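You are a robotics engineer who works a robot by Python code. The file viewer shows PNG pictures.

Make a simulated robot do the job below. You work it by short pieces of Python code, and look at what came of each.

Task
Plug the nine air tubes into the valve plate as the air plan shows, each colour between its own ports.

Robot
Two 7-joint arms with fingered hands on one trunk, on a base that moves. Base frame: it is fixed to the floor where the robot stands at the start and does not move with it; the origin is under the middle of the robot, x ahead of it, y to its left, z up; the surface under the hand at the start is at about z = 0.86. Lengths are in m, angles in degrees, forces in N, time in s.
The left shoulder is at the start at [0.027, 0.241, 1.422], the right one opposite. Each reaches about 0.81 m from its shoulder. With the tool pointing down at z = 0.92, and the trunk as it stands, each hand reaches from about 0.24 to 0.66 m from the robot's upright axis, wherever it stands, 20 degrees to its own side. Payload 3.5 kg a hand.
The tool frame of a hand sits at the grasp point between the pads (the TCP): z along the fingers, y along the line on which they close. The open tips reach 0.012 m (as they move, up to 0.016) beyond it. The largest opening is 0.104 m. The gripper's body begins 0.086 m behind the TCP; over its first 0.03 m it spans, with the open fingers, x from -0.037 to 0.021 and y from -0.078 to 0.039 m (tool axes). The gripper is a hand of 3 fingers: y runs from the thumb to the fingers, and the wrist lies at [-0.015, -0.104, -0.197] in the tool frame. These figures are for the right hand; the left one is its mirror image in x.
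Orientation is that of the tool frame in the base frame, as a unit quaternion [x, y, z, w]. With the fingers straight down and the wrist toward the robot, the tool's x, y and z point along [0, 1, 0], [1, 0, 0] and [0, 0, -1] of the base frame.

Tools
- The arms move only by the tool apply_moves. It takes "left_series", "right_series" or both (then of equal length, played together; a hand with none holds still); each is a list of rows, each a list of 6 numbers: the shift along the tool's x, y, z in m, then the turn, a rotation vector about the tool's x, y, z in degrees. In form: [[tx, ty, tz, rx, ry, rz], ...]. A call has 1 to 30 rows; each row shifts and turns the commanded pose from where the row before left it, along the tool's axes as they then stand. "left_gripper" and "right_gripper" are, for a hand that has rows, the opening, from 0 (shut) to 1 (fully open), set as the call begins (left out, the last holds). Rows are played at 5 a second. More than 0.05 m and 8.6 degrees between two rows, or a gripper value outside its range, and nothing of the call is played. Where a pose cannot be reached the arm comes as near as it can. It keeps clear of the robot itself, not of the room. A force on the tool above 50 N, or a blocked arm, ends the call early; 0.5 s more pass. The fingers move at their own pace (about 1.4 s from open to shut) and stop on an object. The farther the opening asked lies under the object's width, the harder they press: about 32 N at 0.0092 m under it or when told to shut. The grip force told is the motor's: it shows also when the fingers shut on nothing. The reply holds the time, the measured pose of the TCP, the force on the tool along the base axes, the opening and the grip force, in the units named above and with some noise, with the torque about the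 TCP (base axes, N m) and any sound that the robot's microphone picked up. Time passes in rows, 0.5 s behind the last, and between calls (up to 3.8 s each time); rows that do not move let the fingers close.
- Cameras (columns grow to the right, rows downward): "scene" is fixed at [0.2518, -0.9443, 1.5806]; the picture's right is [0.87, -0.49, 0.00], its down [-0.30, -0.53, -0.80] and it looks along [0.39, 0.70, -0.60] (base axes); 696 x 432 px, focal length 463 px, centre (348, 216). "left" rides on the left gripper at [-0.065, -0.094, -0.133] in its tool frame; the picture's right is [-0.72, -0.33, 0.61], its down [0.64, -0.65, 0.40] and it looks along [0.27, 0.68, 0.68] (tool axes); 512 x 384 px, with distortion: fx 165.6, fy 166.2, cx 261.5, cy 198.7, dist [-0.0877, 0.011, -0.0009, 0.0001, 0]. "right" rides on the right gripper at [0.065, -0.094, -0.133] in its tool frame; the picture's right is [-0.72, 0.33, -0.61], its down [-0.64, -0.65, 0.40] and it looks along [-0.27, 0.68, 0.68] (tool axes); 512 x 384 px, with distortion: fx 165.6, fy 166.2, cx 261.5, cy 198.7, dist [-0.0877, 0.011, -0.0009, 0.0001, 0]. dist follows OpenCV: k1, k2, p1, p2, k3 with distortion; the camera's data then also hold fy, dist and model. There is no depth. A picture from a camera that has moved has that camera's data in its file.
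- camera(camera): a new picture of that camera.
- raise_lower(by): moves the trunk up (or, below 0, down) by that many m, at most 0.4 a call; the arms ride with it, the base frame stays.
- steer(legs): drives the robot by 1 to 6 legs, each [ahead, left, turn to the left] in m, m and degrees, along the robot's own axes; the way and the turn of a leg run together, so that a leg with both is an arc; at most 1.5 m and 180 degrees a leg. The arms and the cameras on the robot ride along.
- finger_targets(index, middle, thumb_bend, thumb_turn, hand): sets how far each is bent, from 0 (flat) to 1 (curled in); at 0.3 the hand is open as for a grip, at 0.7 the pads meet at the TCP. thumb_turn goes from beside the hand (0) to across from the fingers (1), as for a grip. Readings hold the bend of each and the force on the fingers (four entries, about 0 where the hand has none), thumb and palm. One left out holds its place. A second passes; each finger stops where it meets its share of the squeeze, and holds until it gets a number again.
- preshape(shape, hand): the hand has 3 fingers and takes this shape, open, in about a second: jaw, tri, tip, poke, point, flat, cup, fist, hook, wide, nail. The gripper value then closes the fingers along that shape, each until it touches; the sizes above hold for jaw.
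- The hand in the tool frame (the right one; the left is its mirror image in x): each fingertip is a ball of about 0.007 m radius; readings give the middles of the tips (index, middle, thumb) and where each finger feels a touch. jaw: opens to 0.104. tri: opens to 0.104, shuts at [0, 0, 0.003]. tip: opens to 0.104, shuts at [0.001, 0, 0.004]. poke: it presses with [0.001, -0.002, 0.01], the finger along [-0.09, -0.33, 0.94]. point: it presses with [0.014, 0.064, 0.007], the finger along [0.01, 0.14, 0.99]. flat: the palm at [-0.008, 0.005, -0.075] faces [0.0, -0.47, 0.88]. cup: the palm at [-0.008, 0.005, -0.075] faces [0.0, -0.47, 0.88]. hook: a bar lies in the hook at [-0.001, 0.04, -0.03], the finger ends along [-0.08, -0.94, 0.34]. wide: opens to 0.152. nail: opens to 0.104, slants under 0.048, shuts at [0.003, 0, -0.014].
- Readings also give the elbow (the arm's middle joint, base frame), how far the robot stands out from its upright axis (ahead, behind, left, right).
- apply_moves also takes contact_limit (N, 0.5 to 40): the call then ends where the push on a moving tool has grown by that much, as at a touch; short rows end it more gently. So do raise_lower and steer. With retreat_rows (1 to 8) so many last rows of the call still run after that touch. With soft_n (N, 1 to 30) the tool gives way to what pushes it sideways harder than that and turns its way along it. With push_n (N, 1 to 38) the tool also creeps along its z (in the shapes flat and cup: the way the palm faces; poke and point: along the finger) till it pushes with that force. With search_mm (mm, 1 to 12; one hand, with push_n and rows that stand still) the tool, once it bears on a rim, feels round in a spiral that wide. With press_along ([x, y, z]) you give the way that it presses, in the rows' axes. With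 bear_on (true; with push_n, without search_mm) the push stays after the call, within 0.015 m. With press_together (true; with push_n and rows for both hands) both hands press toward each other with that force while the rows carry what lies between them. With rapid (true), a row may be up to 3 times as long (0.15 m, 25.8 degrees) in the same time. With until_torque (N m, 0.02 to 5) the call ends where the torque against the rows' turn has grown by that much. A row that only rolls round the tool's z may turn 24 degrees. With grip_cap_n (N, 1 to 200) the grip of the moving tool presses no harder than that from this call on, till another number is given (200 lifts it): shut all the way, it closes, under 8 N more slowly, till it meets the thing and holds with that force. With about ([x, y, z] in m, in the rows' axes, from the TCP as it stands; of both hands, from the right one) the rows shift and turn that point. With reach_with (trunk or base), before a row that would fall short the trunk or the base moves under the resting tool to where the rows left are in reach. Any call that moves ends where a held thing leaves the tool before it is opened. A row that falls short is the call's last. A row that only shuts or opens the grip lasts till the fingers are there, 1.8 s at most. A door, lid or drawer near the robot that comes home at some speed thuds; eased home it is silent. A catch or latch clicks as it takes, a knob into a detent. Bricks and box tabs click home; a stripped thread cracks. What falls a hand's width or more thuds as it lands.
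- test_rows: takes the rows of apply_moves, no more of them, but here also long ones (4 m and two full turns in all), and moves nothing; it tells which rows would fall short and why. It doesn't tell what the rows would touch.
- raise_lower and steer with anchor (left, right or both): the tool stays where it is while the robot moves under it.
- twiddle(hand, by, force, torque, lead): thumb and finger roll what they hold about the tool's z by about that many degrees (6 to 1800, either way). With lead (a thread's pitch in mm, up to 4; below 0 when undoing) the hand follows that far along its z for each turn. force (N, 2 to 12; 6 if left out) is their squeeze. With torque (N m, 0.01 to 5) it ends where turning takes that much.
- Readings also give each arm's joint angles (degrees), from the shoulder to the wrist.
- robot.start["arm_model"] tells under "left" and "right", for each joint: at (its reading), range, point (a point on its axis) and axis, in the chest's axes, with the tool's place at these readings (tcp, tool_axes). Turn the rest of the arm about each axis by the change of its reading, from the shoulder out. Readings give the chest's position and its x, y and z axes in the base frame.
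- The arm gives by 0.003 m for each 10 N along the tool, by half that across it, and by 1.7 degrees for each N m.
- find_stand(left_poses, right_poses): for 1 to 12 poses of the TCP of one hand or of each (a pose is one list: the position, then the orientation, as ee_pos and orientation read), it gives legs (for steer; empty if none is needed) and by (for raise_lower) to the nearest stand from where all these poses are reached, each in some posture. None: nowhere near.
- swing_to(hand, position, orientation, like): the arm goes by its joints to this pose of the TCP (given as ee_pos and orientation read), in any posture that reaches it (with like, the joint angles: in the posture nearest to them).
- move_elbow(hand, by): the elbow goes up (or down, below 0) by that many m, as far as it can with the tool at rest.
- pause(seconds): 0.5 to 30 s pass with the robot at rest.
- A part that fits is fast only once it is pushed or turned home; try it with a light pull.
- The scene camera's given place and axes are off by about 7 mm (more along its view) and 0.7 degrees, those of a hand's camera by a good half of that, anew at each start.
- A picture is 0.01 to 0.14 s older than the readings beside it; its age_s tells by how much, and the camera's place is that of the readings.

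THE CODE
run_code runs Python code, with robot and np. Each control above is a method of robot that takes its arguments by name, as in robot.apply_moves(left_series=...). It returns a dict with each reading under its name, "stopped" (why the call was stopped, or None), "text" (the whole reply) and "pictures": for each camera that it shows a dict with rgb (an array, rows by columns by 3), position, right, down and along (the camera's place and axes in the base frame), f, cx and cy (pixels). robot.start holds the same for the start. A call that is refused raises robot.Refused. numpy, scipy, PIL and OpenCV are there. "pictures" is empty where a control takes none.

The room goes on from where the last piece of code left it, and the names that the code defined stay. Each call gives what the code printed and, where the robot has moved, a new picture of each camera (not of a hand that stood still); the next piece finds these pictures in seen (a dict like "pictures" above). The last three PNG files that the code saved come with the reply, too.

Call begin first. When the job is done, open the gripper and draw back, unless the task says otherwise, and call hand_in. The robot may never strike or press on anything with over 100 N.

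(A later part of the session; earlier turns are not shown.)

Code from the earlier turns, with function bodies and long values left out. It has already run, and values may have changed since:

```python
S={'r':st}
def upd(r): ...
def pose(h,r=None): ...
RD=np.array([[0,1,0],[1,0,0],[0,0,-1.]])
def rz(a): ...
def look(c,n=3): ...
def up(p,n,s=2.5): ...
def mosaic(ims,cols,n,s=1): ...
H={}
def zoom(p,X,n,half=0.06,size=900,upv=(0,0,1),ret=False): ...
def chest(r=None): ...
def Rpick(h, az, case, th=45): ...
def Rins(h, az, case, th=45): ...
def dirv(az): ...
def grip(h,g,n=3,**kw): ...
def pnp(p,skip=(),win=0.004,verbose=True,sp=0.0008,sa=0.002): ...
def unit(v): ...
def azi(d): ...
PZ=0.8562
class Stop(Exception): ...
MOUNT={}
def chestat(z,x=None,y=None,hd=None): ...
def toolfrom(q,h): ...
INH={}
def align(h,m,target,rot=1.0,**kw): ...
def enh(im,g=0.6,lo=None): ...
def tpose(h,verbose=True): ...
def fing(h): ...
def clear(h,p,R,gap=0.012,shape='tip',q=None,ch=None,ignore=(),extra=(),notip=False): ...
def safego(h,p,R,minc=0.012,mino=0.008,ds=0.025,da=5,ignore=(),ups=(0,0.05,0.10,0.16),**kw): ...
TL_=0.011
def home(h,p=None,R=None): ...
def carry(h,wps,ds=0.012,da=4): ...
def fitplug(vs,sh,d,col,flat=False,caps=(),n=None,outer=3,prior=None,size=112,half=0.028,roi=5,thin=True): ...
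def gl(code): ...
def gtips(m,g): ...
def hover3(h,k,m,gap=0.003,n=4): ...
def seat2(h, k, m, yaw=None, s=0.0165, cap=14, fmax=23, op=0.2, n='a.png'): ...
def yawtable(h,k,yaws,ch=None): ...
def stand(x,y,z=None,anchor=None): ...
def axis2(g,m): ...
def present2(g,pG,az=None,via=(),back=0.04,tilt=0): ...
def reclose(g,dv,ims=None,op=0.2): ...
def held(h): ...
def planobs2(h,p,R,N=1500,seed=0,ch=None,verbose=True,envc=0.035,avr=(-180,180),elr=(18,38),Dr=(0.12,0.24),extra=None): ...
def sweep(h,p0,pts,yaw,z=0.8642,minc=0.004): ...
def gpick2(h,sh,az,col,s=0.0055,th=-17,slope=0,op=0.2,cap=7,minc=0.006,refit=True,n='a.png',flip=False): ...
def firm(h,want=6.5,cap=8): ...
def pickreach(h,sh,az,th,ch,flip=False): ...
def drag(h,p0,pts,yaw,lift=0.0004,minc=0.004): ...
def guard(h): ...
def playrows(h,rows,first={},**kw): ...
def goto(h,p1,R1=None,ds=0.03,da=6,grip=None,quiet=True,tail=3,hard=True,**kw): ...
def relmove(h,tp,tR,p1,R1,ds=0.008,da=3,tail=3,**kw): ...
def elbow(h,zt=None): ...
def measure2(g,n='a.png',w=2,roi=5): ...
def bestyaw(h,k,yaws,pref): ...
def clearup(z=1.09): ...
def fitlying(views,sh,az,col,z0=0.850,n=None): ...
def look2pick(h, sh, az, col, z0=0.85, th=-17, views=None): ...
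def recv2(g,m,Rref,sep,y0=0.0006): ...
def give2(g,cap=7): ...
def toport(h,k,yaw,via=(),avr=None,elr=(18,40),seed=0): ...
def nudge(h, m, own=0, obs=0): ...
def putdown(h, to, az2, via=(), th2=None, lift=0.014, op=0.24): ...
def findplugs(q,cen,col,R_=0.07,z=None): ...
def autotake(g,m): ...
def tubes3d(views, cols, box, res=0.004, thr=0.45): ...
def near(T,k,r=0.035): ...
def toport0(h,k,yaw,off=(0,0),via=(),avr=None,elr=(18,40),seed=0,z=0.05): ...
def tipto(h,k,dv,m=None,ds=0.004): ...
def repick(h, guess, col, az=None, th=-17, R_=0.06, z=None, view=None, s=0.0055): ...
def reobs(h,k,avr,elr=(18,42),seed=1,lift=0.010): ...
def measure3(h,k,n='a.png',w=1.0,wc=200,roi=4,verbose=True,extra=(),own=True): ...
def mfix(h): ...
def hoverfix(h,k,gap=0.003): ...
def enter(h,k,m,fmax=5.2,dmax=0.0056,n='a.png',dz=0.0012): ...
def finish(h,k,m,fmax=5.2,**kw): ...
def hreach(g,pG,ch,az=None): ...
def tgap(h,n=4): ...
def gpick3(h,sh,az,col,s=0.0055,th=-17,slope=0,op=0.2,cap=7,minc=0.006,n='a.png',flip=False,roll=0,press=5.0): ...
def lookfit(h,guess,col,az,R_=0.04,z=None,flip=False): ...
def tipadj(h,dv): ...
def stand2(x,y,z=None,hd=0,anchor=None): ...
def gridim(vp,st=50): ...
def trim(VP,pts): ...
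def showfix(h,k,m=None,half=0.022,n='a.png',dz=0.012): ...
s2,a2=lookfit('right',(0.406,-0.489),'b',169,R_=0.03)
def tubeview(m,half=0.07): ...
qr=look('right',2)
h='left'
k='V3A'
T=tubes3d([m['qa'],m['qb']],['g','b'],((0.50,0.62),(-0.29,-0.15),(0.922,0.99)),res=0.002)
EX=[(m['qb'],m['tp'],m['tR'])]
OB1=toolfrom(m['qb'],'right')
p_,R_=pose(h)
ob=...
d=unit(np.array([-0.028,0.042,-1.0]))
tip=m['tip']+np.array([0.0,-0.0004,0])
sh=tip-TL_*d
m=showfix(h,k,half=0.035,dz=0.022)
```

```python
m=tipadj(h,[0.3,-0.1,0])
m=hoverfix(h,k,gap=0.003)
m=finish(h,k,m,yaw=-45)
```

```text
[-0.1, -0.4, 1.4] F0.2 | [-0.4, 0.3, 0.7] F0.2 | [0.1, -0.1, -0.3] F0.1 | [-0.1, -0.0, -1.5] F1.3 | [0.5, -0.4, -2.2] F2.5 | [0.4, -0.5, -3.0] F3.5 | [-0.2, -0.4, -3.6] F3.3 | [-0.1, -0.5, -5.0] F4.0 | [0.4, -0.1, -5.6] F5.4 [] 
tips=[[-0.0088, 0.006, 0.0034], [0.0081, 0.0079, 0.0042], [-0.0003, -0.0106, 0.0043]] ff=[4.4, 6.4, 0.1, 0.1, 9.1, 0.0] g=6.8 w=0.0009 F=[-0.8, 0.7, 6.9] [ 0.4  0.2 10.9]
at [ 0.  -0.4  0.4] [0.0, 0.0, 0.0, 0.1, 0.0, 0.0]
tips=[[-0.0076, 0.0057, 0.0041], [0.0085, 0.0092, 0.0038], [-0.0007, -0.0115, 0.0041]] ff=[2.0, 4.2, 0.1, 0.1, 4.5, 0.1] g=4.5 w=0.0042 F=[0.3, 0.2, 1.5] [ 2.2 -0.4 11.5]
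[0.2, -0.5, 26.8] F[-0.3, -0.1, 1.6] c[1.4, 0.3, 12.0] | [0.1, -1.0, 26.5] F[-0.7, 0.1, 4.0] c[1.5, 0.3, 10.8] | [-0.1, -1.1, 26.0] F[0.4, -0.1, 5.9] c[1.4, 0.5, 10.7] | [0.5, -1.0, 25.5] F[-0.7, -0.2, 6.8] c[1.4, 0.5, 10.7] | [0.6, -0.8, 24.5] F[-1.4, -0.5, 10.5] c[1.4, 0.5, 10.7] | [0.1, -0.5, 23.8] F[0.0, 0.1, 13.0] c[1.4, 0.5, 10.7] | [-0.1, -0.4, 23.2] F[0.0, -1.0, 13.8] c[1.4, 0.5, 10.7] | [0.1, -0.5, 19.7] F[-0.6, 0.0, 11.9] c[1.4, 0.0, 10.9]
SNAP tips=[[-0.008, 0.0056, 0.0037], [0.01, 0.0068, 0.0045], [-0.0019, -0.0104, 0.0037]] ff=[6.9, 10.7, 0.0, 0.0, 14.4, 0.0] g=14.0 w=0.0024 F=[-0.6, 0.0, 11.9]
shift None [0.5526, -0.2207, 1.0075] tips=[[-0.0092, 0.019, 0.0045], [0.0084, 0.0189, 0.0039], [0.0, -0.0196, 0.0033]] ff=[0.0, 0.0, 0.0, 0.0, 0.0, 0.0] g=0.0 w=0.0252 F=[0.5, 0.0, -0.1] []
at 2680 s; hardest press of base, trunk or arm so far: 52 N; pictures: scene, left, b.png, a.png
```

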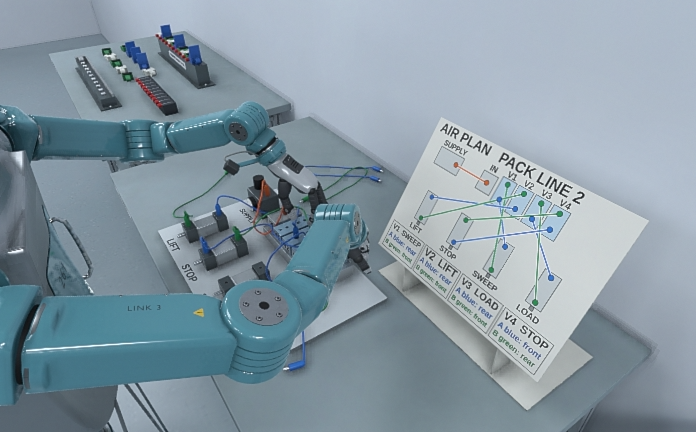

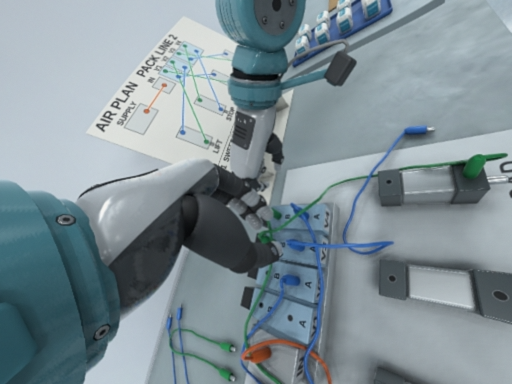

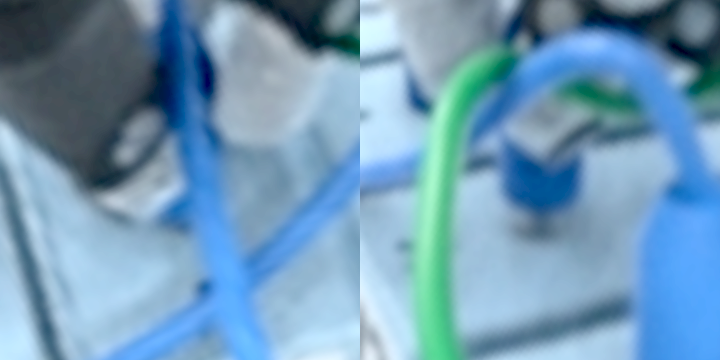

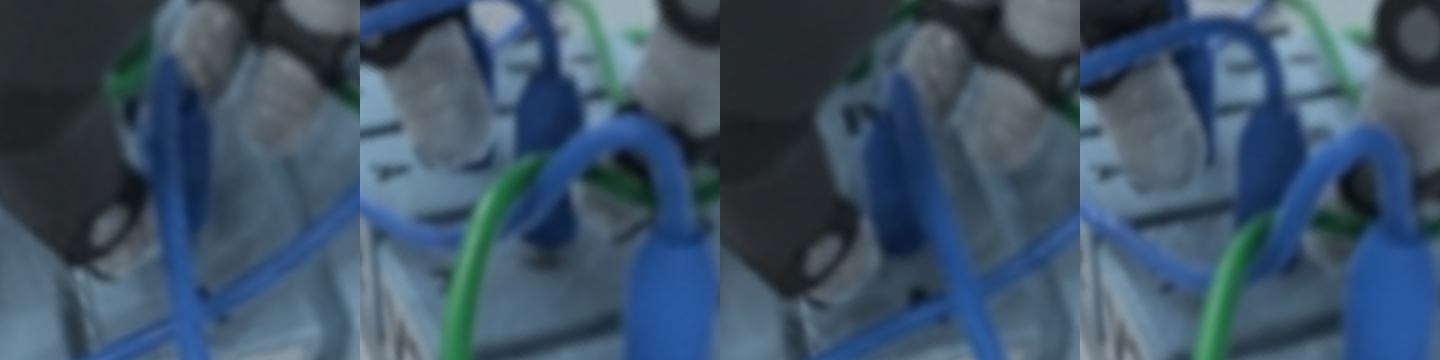

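```python
qa=tpose('left',False)['qa']
fp=findplugs(qa,np.array([0.41,-0.46]),'b',0.06); print([(np.round(f[0],3).tolist(),round(f[1]),f[2]) for f in fp])
g0,a0=fp[0][0],fp[0][1]
clearup(1.08)
home('left',[0.48,-0.05,1.13],Rins('left',-90,2,60))
home('right',[0.46,-0.55,1.13],Rins('right',80,2,60))
print([(y,pickreach('right',g0[:2],a0,-17,chestat(1.26,-0.04,y,0))) for y in (-0.1,-0.05,0.0,0.05)],clear('right',np.r_[g0[:2],0.8624],Rpick('right',a0,2,-17),0.024,ignore=('table',)))
stand2(-0.04,0.03,1.26,0)
s2,a2=lookfit('right',g0[:2],'b',a0,R_=0.035)
print(clear('right',np.r_[s2[:2],0.8624],Rpick('right',a2,2,-17),0.024,ignore=('table',)))
```

```text
[([0.436, -0.448, 0.856], -10, 409)]
elbow right None [0.1591, -0.7855, 1.1331] [36.6, 58.8, -8.7, 126.6, 66.5, -82.1, 61.0]
[(-0.1, 29), (-0.05, -1), (0.0, -1), (0.05, -1)] (11.3, 'tip', 'plate')
steer None [-0.0448, 0.0262, -0.1]
[-0.0081, 0.0281, 1.2566] [0.4385, 0.2661, 1.1306] [0.4218, -0.2349, 1.1305]
no path [(0, np.float64(0.045), 0.361, np.float64(0.028), 'plate'), (0, np.float64(0.045), 0.361, np.float64(0.027), 'plate'), (0.05, np.float64(0.045), 0.361, np.float64(0.028), 'plate'), (0.1, np.float64(0.045), 0.361, np.float64(0.027), 'plate'), (0.16, np.float64(0.045), 0.361, np.float64(0.039), 'plate')]
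Traceback (most recent call last):
  File "code280", line 9, in <module>
    s2,a2=lookfit('right',g0[:2],'b',a0,R_=0.035)
          ~~~~~~~^^^^^^^^^^^^^^^^^^^^^^^^^^^^^^^^
  File "code229", line 12, in lookfit
    safego(h,p,R); view=tpose(h,False)['qa']
    ~~~~~~^^^^^^^
  File "code71", line 33, in safego
    print('no path',best); raise Stop('no path')
                           ^^^^^^^^^^^^^^^^^^^^^
Stop: no path
at 2697 s; hardest press of base, trunk or arm so far: 52 N; pictures: scene, right, left
```

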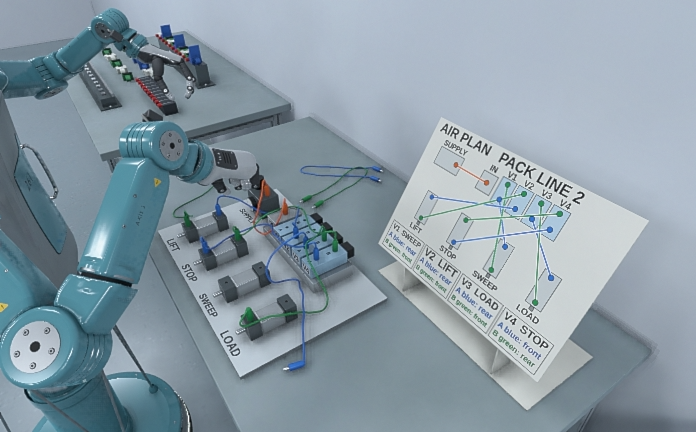

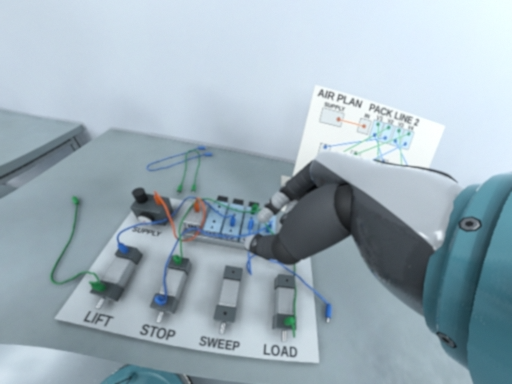

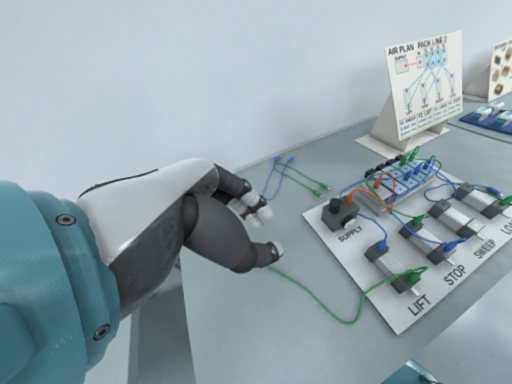

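```python
def lookfit(h,guess,col,az,R_=0.04,z=None,flip=False):
    guess=np.array(guess,float)
    if S['r'][h+'_shape']!='tip': upd(robot.preshape(shape='tip',hand=h))
    grip(h,0.2,grip_cap_n=200)
    R=Rpick(h,az,1 if flip else 2,-12); p=np.r_[guess[:2],(z or PZ)+0.06]+0.025*R[:,1]*np.array([1,1,0])+0.025*np.sign(MOUNT[h][0][0])*-R[:,0]*np.array([1,1,0])
    safego(h,p,R); view=tpose(h,False)['qa']
    fp=findplugs(view,guess,col,R_,z); fp=[(f[0],f[1],f[2]) if dirv(f[1])@dirv(az)>0 else (f[0]-0.027*dirv(f[1]),f[1]+180,f[2]) for f in fp]
    fp.sort(key=lambda f:np.linalg.norm(f[0][:2]-guess[:2])); print('pnp',view['npnp'],[(np.round(f[0],3).tolist(),round(f[1]),f[2]) for f in fp])
    if not fp: raise Stop('none found')
    s2,d2,rms,_=fitplug([view],fp[0][0],dirv(fp[0][1]),col,flat=True,roi=7,n='b.png'); print(s2,round(azi(d2),1),round(rms,2))
    if rms>0.2 or np.linalg.norm(s2[:2]-guess[:2])>0.03: raise Stop('bad fit')
    return s2,azi(d2)
s2,a2=lookfit('right',(0.409,-0.443),'b',170,R_=0.05)
print(clear('right',np.r_[s2[:2]-0.0055*dirv(a2)[:2],0.8624],Rpick('right',a2,2,-17),0.024,ignore=('table',)))
```

```text
pnp 0 [([0.41, -0.444, 0.856], 171, 384)]
[ 0.4089 -0.4437  0.8562] 172.2 0.12
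(2.0, 'tip', 'plate')
at 2703 s; hardest press of base, trunk or arm so far: 52 N; pictures: scene, right, b.png
```

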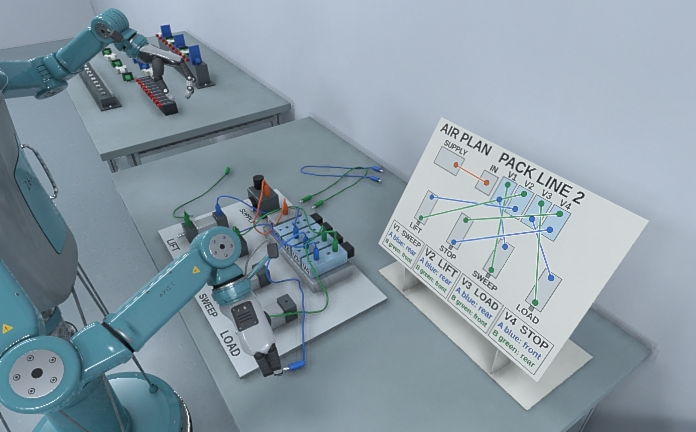

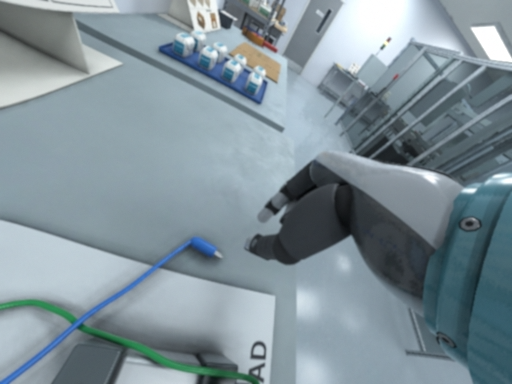

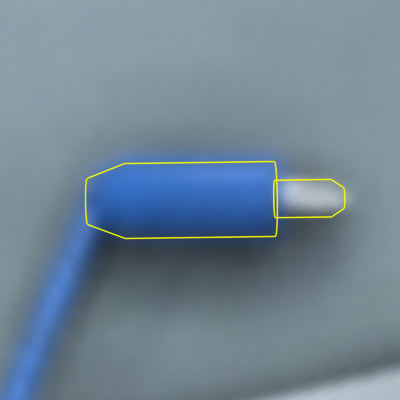

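```python
gpick3('right',s2+[0,-0.001,0],a2,'b',roll=0.5,op=0.18)
firm('right',want=6.0); print(tgap('right'))
```

```text
touch True [-1.1 -0.5  0.6] [0.0, 0.1, 0.1, 0.0, 4.4, 0.0] [-0.2, -0.6, 4.8]
light [2.1, 0.0, 0.1, 0.0, 5.5, 0.0] [-0.22, 0.55, 3.6]
pressed 2 [2.0, 0.0, 0.1, 0.0, 8.3, 0.0] [-0.51, 0.9, 6.36]
tips=[[0.0004, 0.0119, 0.004], [-0.0093, -0.0032, -0.0536], [0.0003, -0.0128, 0.0029]] ff=[2.7, 0.0, 0.1, 0.0, 2.7, 0.0] g=3.4 w=0.0077 F=[-0.5, -0.1, -0.4]
contact offset mm (index,thumb) [0.8 2.4] plug offset ~3.2 gap 24.7 Tn [4.5 5.1] Cn [3.7 2.7] Ty [ 5.9 -6.2] [2.8, 0.0, 0.0, 0.0, 2.7, 0.1]
gap,force (24.7, 2.7)
firm 14.1 tips=[[0.0011, 0.0104, 0.0044], [-0.0076, -0.0017, -0.0595], [0.0013, -0.012, 0.0027]] ff=[5.4, 0.1, 0.0, 0.1, 5.5, 0.0] g=6.4 w=0.0073 F=[0.7, -0.6, 0.3]
(22.4, 5.6)
at 2722 s; hardest press of base, trunk or arm so far: 52 N; pictures: scene, right, a.png
```

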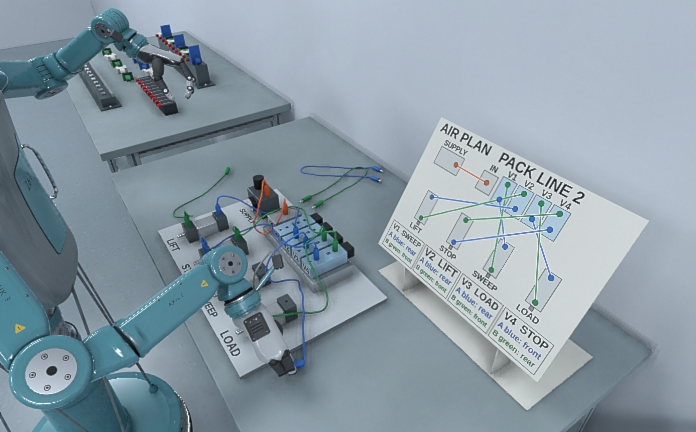

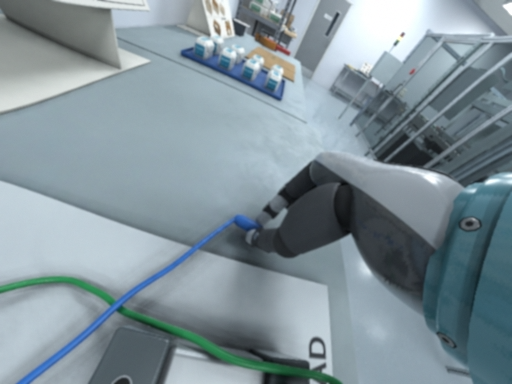

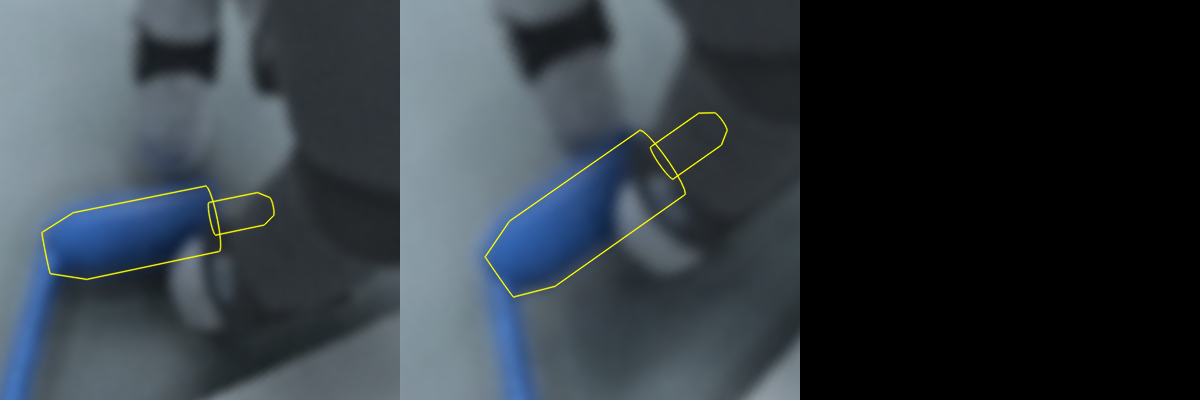

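```python
R0=pose('right')[1]
carry('right',[(np.array([0.42,-0.445,0.91]),R0),(np.array([0.425,-0.45,0.94]),Rpick('right',215,2,-17))])
stand2(-0.08,-0.20,1.26,0,anchor='right')
carry('right',[(np.array([0.41,-0.46,0.96]),Rpick('right',265,2,-5))])
stand2(-0.10,-0.39,1.26,0,anchor='right')
print(tgap('right'),[(az,hreach('right',(0.395,-0.45,1.025),chest(),az)) for az in (95,103,112,120)])
m=present2('right',[0.395,-0.45,1.025],az=112,via=[(np.array([0.40,-0.455,1.00]),Rins('right',103,2,50))],back=0.055)
print(tgap('right')); tubeview(m)
```

```text
carried [5.5, 0.1, 0.0, 0.0, 5.4, 0.0] [0.1, -0.5, 0.8]
steer None [-0.0744, -0.2003, 0.1]
[-0.042, -0.1978, 1.2571] [0.405, 0.0422, 1.1315] [0.4245, -0.4479, 0.9402]
carried [5.6, 0.1, 0.0, 0.0, 5.3, 0.0] [0.4, -0.3, 0.4]
steer None [-0.0999, -0.3917, 0.4]
[-0.0667, -0.3925, 1.2569] [0.3796, -0.1509, 1.1313] [0.4121, -0.4614, 0.9605]
(20.9, 5.2) [(95, (47, 39, 42)), (103, (49, 40, 44)), (112, (41, 41, 40)), (120, (36, 40, 34))]
carried [5.2, 0.0, 0.0, 0.0, 5.2, 0.0] [-0.1, -0.9, -0.3]
pnp 0 0 rms 0.12 giver frame [-3.   0.1  3.3] [-0.876 -0.007 -0.482] off 3.1 | in receiver [ 1.5 -6.1 56.9] [-0.006  0.205  0.979]
tips=[[0.0007, 0.0093, 0.0039], [-0.0076, -0.0017, -0.0595], [0.0001, -0.0114, 0.0022]] ff=[5.2, 0.0, 0.0, 0.0, 5.2, 0.1] g=6.5 w=0.0066 F=[0.0, 0.0, -0.7]
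(20.7, 5.2)
at 2754 s; hardest press of base, trunk or arm so far: 52 N; pictures: scene, right, left, a.png, b.png
```

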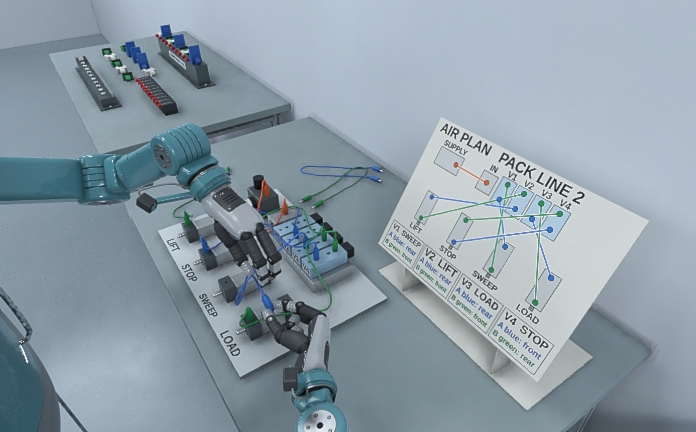

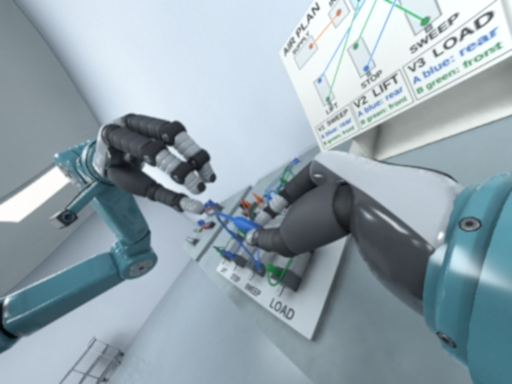

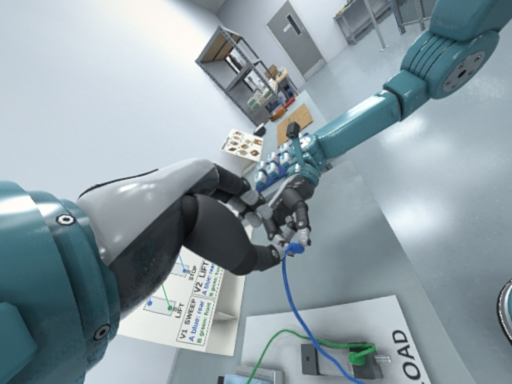

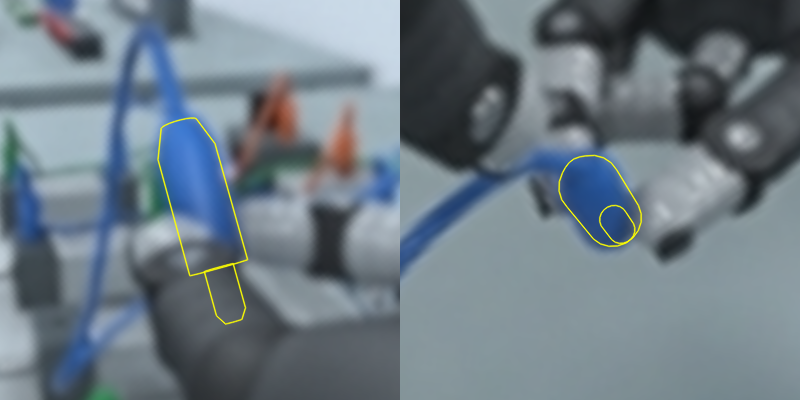

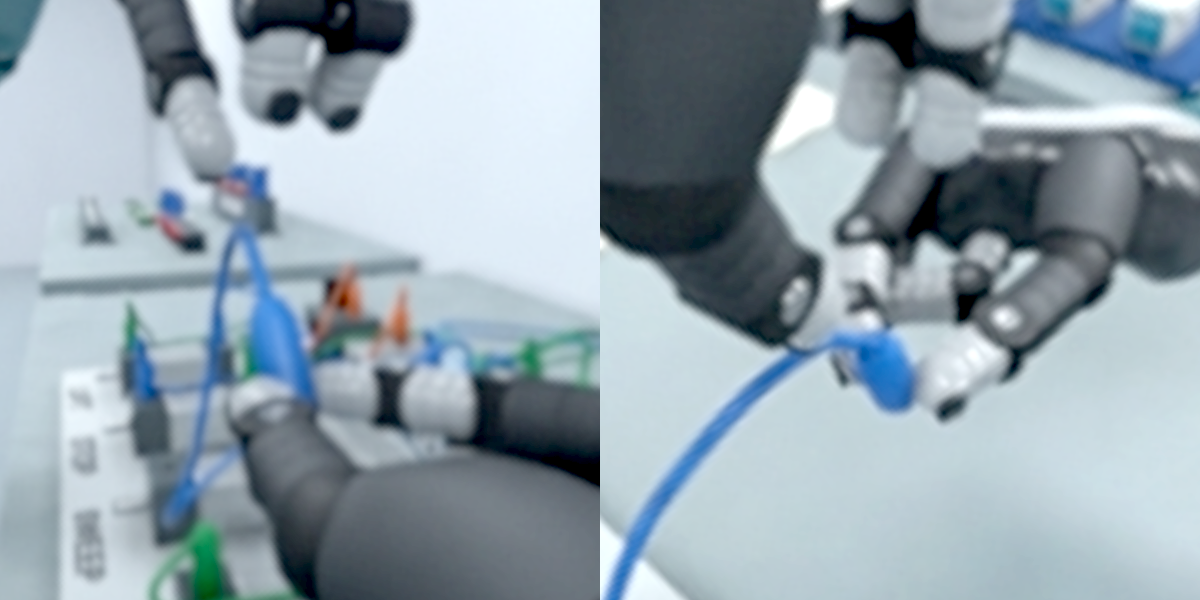

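```python
def tubedir(m,col,verbose=True):
    qg=pnp(look('right',2),verbose=False)[0]; qr=pnp(look('left',2),verbose=False)[0]
    top=m['sh']-0.027*m['d']; c=top
    T=tubes3d([qg,qr],[col],((c[0]-0.06,c[0]+0.06),(c[1]-0.06,c[1]+0.06),(c[2]-0.04,c[2]+0.05)),res=0.0015)[col]
    e=T-top; ax=-m['d']; hgt=e@ax; rad=e-np.outer(hgt,ax); rr_=np.linalg.norm(rad,axis=1)
    Rref=m['Rref']; y=unit(Rref[:,1]-(Rref[:,1]@m['d'])*m['d']); x=np.cross(y,m['d'])
    out=[]
    for r0 in (0.012,0.02,0.028,0.036,0.045):
        s=(abs(rr_-r0)<0.003)&(hgt>-0.035)
        if s.sum()>3:
            v=np.median(rad[s],0); out.append((int(r0*1e3),int(round(np.median(hgt[s])*1e3)),int(round(np.degrees(np.arctan2(v@x,-(v@y))))),int(s.sum())))
    if verbose: print('r,height,angle from thumb (+ = toward tool +x)',out)
    return out
tubedir(m,'b')
```

```text
r,height,angle from thumb (+ = toward tool +x) [(12, 9, -40, 149), (20, 33, -42, 125), (28, 25, 31, 91), (36, 21, 32, 128), (45, 13, 34, 183)]
at 2754 s; hardest press of base, trunk or arm so far: 52 N; pictures: none, as the robot has not moved
```

```python
m['Rref']=rz(12)@m['Rref']
ok=autotake('right',m)
```

```text
pnp 3 0 rms 0.13 giver frame [-3.5  0.5  4.8] [-0.899  0.003 -0.439] off 4.4 | in receiver [ 3.7  1.4 33.2] [-0.018 -0.058  0.998]
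at [-0.4 -0.9  0.6] ff [0.0, 0.0, 0.0, 0.0, 0.1, 0.1] [5.2, 0.0, 0.0, 0.0, 5.4, 0.0]
recv tips=[[-0.0082, 0.0056, 0.0026], [0.0086, 0.011, 0.004], [-0.0004, -0.0124, 0.0031]] ff=[0.3, 2.1, 0.0, 0.0, 2.0, 0.0] g=3.7 w=0.0063 F=[0.4, -1.1, -1.1] [ 3.  -0.3 12.6]
giver tips=[[0.0007, 0.0093, 0.0039], [-0.0076, -0.0017, -0.0595], [-0.0002, -0.012, 0.0028]] ff=[5.0, 0.0, 0.0, 0.0, 5.4, 0.0] g=5.9 w=0.0062 F=[0.1, 0.5, -1.4]
open F [0.3, -0.2, 0.08] None [5.3, 0.0, 0.0, 0.0, 5.3, 0.1]
recv tips=[[-0.0094, 0.0076, 0.0042], [0.0082, 0.0101, 0.0042], [0.0001, -0.0115, 0.0035]] ff=[1.5, 3.1, 0.0, 0.0, 2.5, 0.0] g=3.1 w=0.0047 F=[0.8, -0.3, 0.9] [ 0.6  0.6 12.2] [0.3, -0.46, 0.2] [[-0.004, 0.0037, 0.0042], [0.0062, 0.0062, 0.0043], [0.0, -0.0057, 0.0033]]
giver tips=[[0.0007, 0.0093, 0.0039], [-0.0076, -0.0017, -0.0595], [0.0003, -0.0116, 0.0033]] ff=[5.0, 0.0, 0.0, 0.1, 5.3, 0.0] g=6.7 w=0.0062 F=[-0.8, 0.9, -1.0]
grip ok [ 0.6  0.6 12.2] 0.6
at 2770 s; hardest press of base, trunk or arm so far: 52 N; pictures: scene, left, a.png
```

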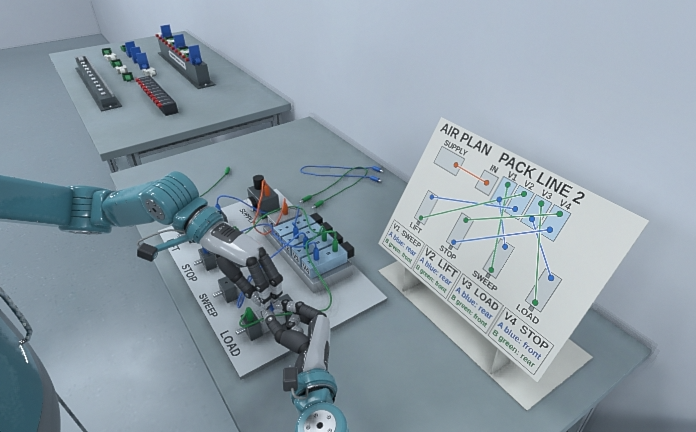

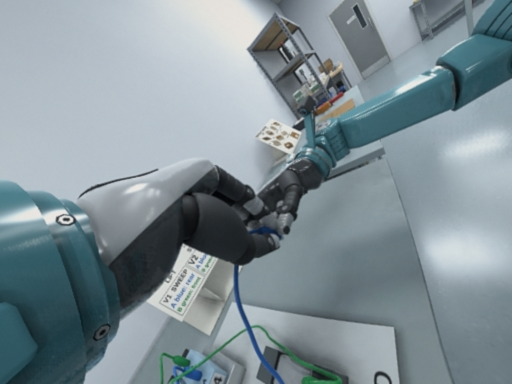

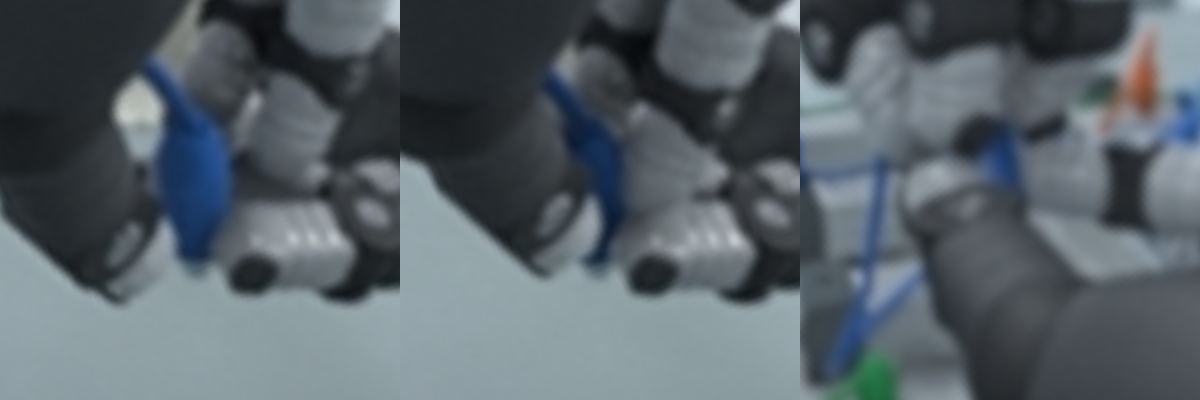

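```python
give2('right')
safego('right',[0.36,-0.66,1.12],Rins('right',75,2,50))
Rl=rz(-80)@RD
carry('left',[(np.array([0.44,-0.46,1.05]),Rl)])
stand2(-0.03,-0.46,1.26,0,anchor='both')
carry('left',[(np.array([0.53,-0.50,1.04]),rz(-85)@RD),(np.array([0.56,-0.54,1.02]),rz(-85)@RD)])
qr=look('right',2); up(qr,'a.png',2)
```

```text
recv tips=[[-0.0092, 0.0072, 0.0044], [0.0088, 0.009, 0.0039], [0.0004, -0.0113, 0.0035]] ff=[1.4, 3.1, 0.0, 0.0, 4.3, 0.1] g=5.1 w=0.0056 F=[0.3, -0.3, -0.2] [ 0.6  0.5 11.8]
carried [4.0, 5.1, 0.0, 0.0, 6.5, 0.0] [-0.7, 0.0, -1.0]
steer None [-0.0524, -0.4369, 0.5]
[-0.0214, -0.4387, 1.2565] [0.437, -0.4607, 1.0502] [0.3613, -0.6603, 1.1191]
carry blocked 0.13578422073914123 0.18039954476775405 0.038542334980555704 board
Traceback (most recent call last):
  File "code286", line 6, in <module>
    carry('left',[(np.array([0.53,-0.50,1.04]),rz(-85)@RD),(np.array([0.56,-0.54,1.02]),rz(-85)@RD)])
    ~~~~~^^^^^^^^^^^^^^^^^^^^^^^^^^^^^^^^^^^^^^^^^^^^^^^^^^^^^^^^^^^^^^^^^^^^^^^^^^^^^^^^^^^^^^^^^^^^
  File "code88", line 5, in carry
    if ce<0.002 or co<0.005 or er>0.004: print('carry blocked',ce,co,er,what); raise Stop('blocked')
                                                                               ^^^^^^^^^^^^^^^^^^^^^
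Stop: blocked
at 2788 s; hardest press of base, trunk or arm so far: 52 N; pictures: scene, right, left
```

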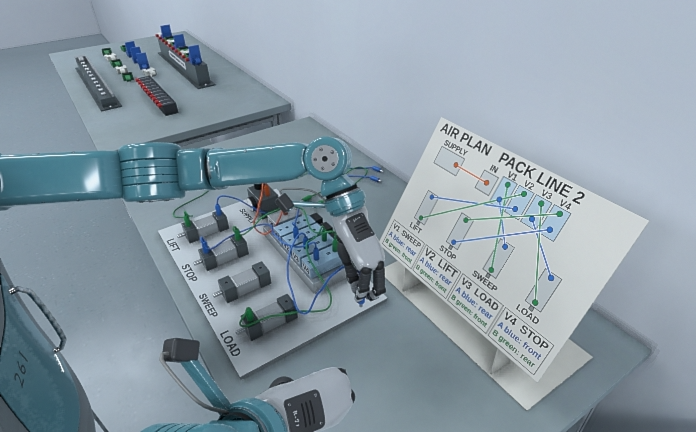

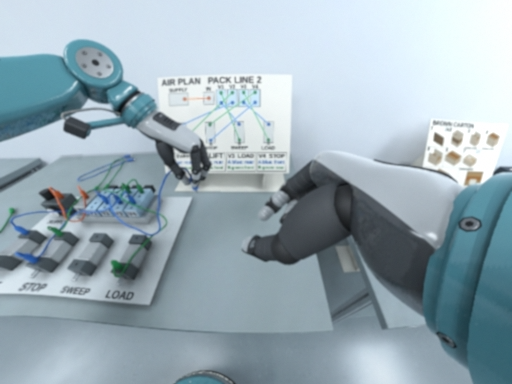

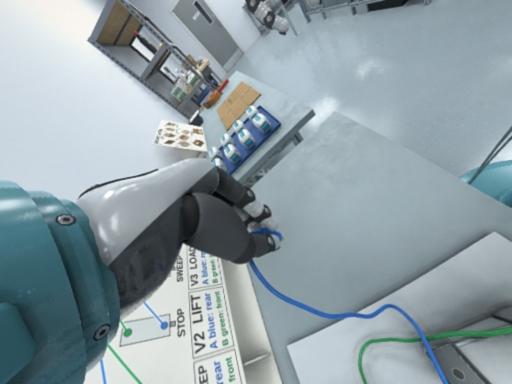

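```python
h='left';k='LOr'
carry('left',[(np.array([0.55,-0.45,1.02]),rz(-85)@RD)])
stand2(-0.05,-0.38,1.26,0,anchor='both')
print(yawtable(h,k,range(-105,-29,15)))
m=toport0(h,k,-80,via=[(np.array([0.52,-0.39,1.00]),rz(-82)@RD)],avr=(10,140),z=0.06)
mosaic([enh(zoom(q,H[k]+[0,0,0.02],None,0.07,600)['rgb']) for q in (m['qa'],m['qb'])],2,'b.png')
```

```text
carried [3.0, 4.2, 0.0, 0.1, 5.8, 0.0] [-0.7, 0.4, 0.2]
steer None [-0.0532, -0.4258, 0.3]
[-0.0213, -0.4233, 1.2617] [0.5486, -0.451, 1.0178] [0.3631, -0.659, 1.1191]
[(-105, 47, 8.3, 'cyl'), (-90, 42, 8.3, 'cyl'), (-75, 57, 8.3, 'cyl'), (-60, 49, 8.3, 'cyl'), (-45, 46, 8.3, 'cyl'), (-30, 42, 8.3, 'cyl')]
obs score 0.463 av 47 (own -46) el 36 D 0.207 nf 9 margin 44 [ 0.4649 -0.4373  0.9216] [ 0.08 -0.08 -0.99] 288
carried [2.8, 4.1, 0.1, 0.0, 5.5, 0.1] [-1.0, -0.4, -0.2]
pnp 6 9 d [ 0.107 -0.037 -0.994] rms 0.128 inhand [ 4.   0.6 23.5] [0.097 0.052 0.994] circ [ 1.7 -0.8 11.4] tip-hole [-1.   0.1 26.6]
at 2801 s; hardest press of base, trunk or arm so far: 52 N; pictures: scene, right, left, a.png, b.png
```

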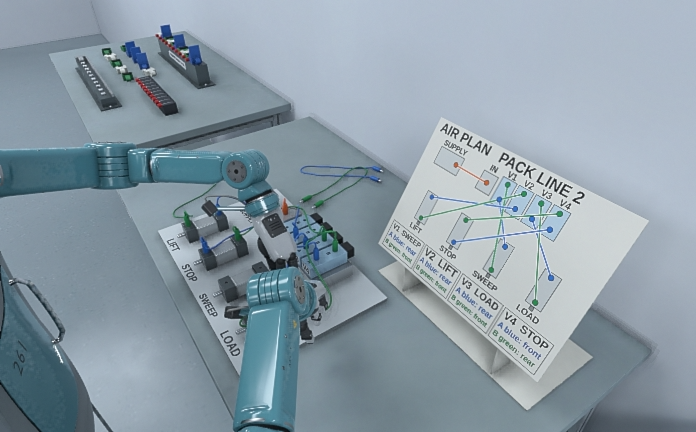

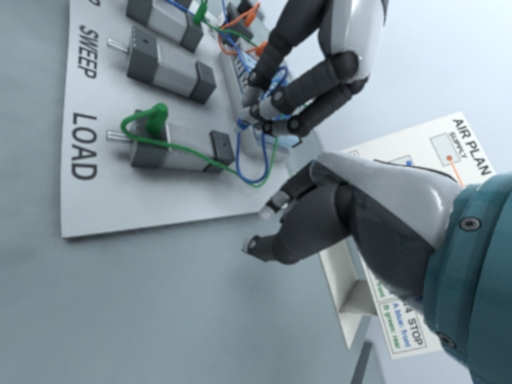

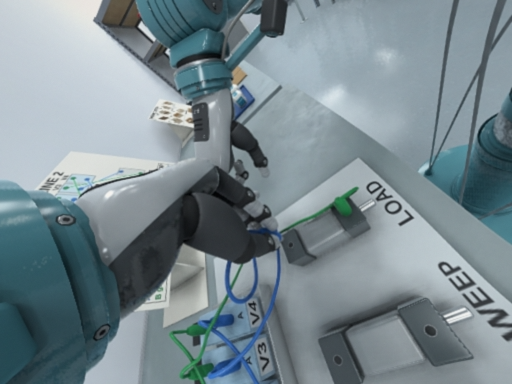

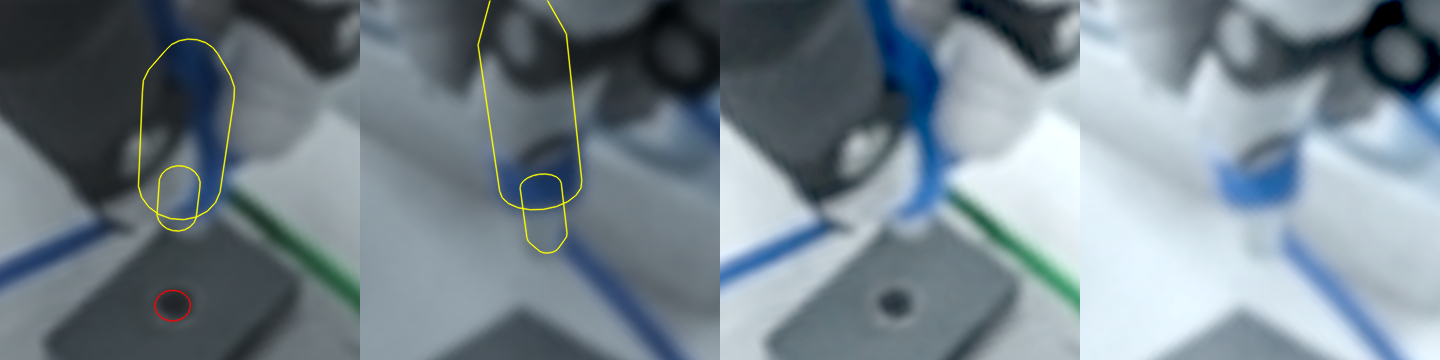

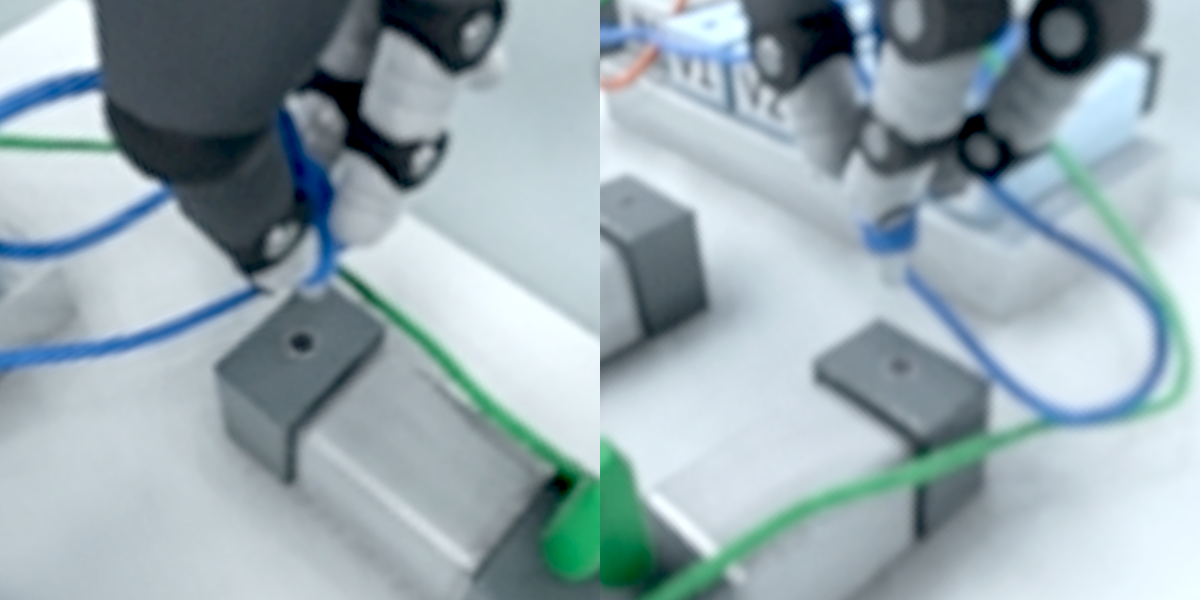

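```python
EX=[(m['qb'],m['tp'],m['tR'])]; OB1=toolfrom(m['qb'],'right')
p_,R_=pose(h)
ob=planobs3(h,p_,R_,avr=(95,150),elr=(10,30),N=1500,seed=1,Dr=(0.12,0.26),azo_=47) or planobs3(h,p_,R_,avr=(-20,9),elr=(8,30),N=1500,seed=1,Dr=(0.12,0.26),azo_=47)
safego('right',ob[0],ob[1])
m=measure3(h,k,roi=4,n='a.png',extra=EX,own=False,w=0.5,wc=60)
```

```text
obs score 0.625 av 117 (own 47) el 28 D 0.242 nf 6 margin 18 [ 0.6249 -0.3727  1.0098] [ 0.66  0.36 -0.66] 259
goto right p=[ 0.6205 -0.3677  1.0088] F=[-0.2, -0.1, 0.6] w=0.0223 g=0.1 q=[76.4, -3.5, -53.2, 25.7, 100.2, -55.8, -129.5] stop=None err 6.7mm 0.3deg
pnp 7 0 d [-0.133 -0.125 -0.983] rms 0.092 inhand [ 2.6  0.3 24.3] [-0.154  0.097  0.983] circ [ 1.7 -0.8 11.4] tip-hole [-5.1 -0.8 25.8]
at 2806 s; hardest press of base, trunk or arm so far: 52 N; pictures: scene, right, a.png
```

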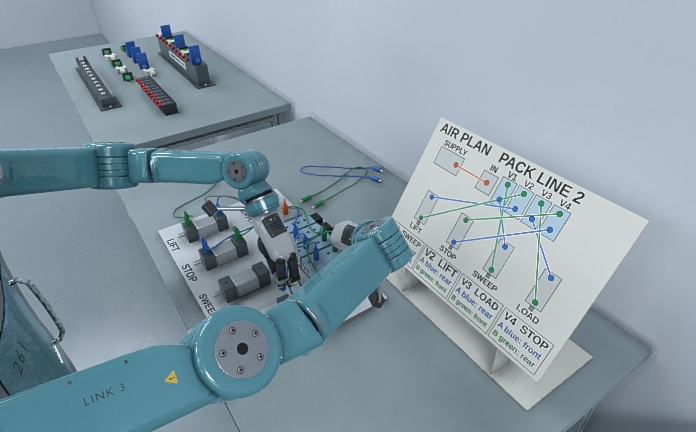

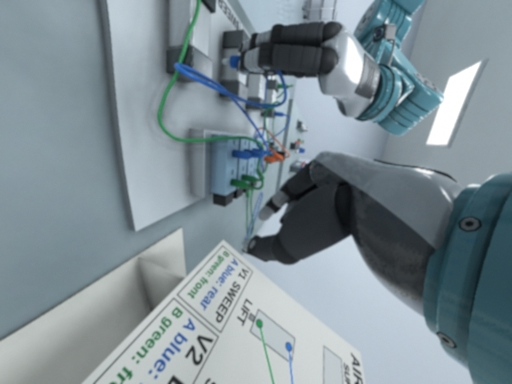

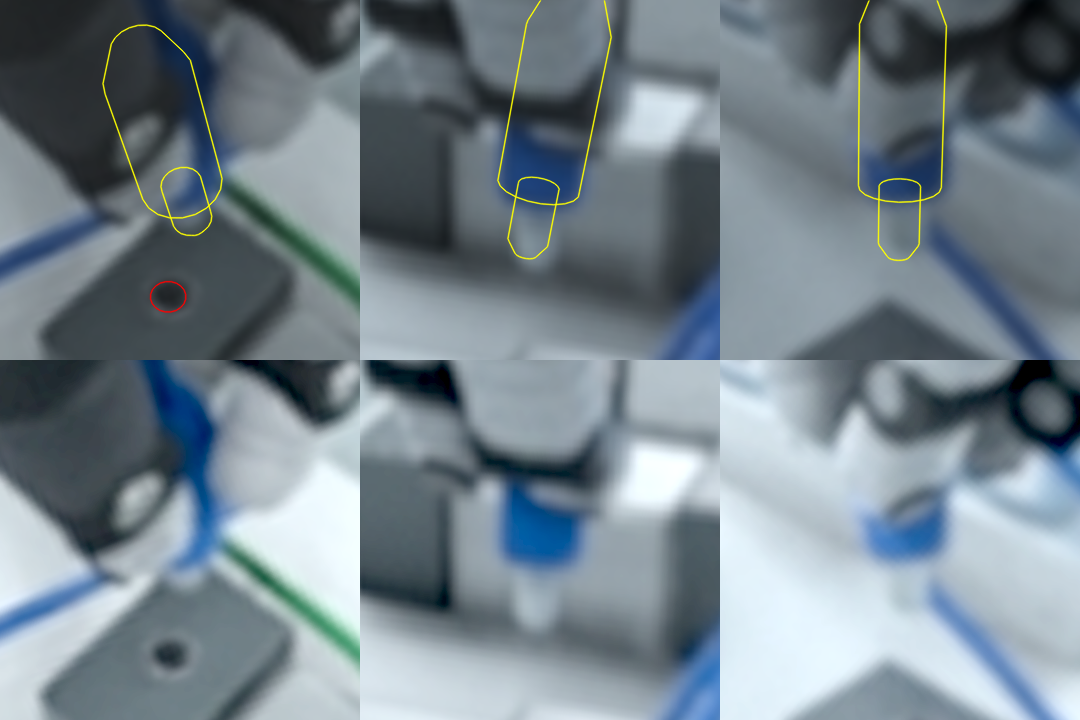

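```python
VP=[zoom(q,m['sh']-0.001*m['d'],None,0.026,360) for q in (m['qa'],m['qb'],EX[0][0])]
T,e1=trim(VP,[(189,228),None,(190,250)]); T2,e2=trim(VP,[(189,228),(174,266),(190,250)]); Sh,e3=trim(VP,[(186,192),(181,190),(185,182)])
print((T-H[k])*1e3,e1,(T2-H[k])*1e3,e2,(Sh-H[k])*1e3,e3)
d=unit(np.array([-0.008,-0.095,-1.0])); tip=0.5*(T+T2); tip[2]=Sh[2]-TL_; sh=tip-TL_*d
INH[h]=(m['tR'].T@(sh-m['tp']),m['tR'].T@d); print(INH[h])
safego('right',OB1[0],OB1[1])
m=mfix(h); align(h,m,H[k]+[0,0,0.012],rot=1.0)
m=hoverfix(h,k,gap=0.003)
m=showfix(h,k,m)
```

```text
[-3.6297 -0.7391 25.2876] [6.166643028422098, 6.322110776882064] [-3.4271 -0.9252 24.6812] [5.534587406024355, 3.888073756452738, 7.916986043144023] [-3.5354  0.4785 36.197 ] [9.149758673021134, 2.585080430436447, 8.016228359387252]
(array([0.0027, 0.0006, 0.0248]), array([-0.0256,  0.0887,  0.9957]))
pnp 4 9 tip [ 0.5 -0.1  2.3] [-0.002  0.002 -1.   ]
at 2816 s; hardest press of base, trunk or arm so far: 52 N; pictures: scene, right, left, a.png
```

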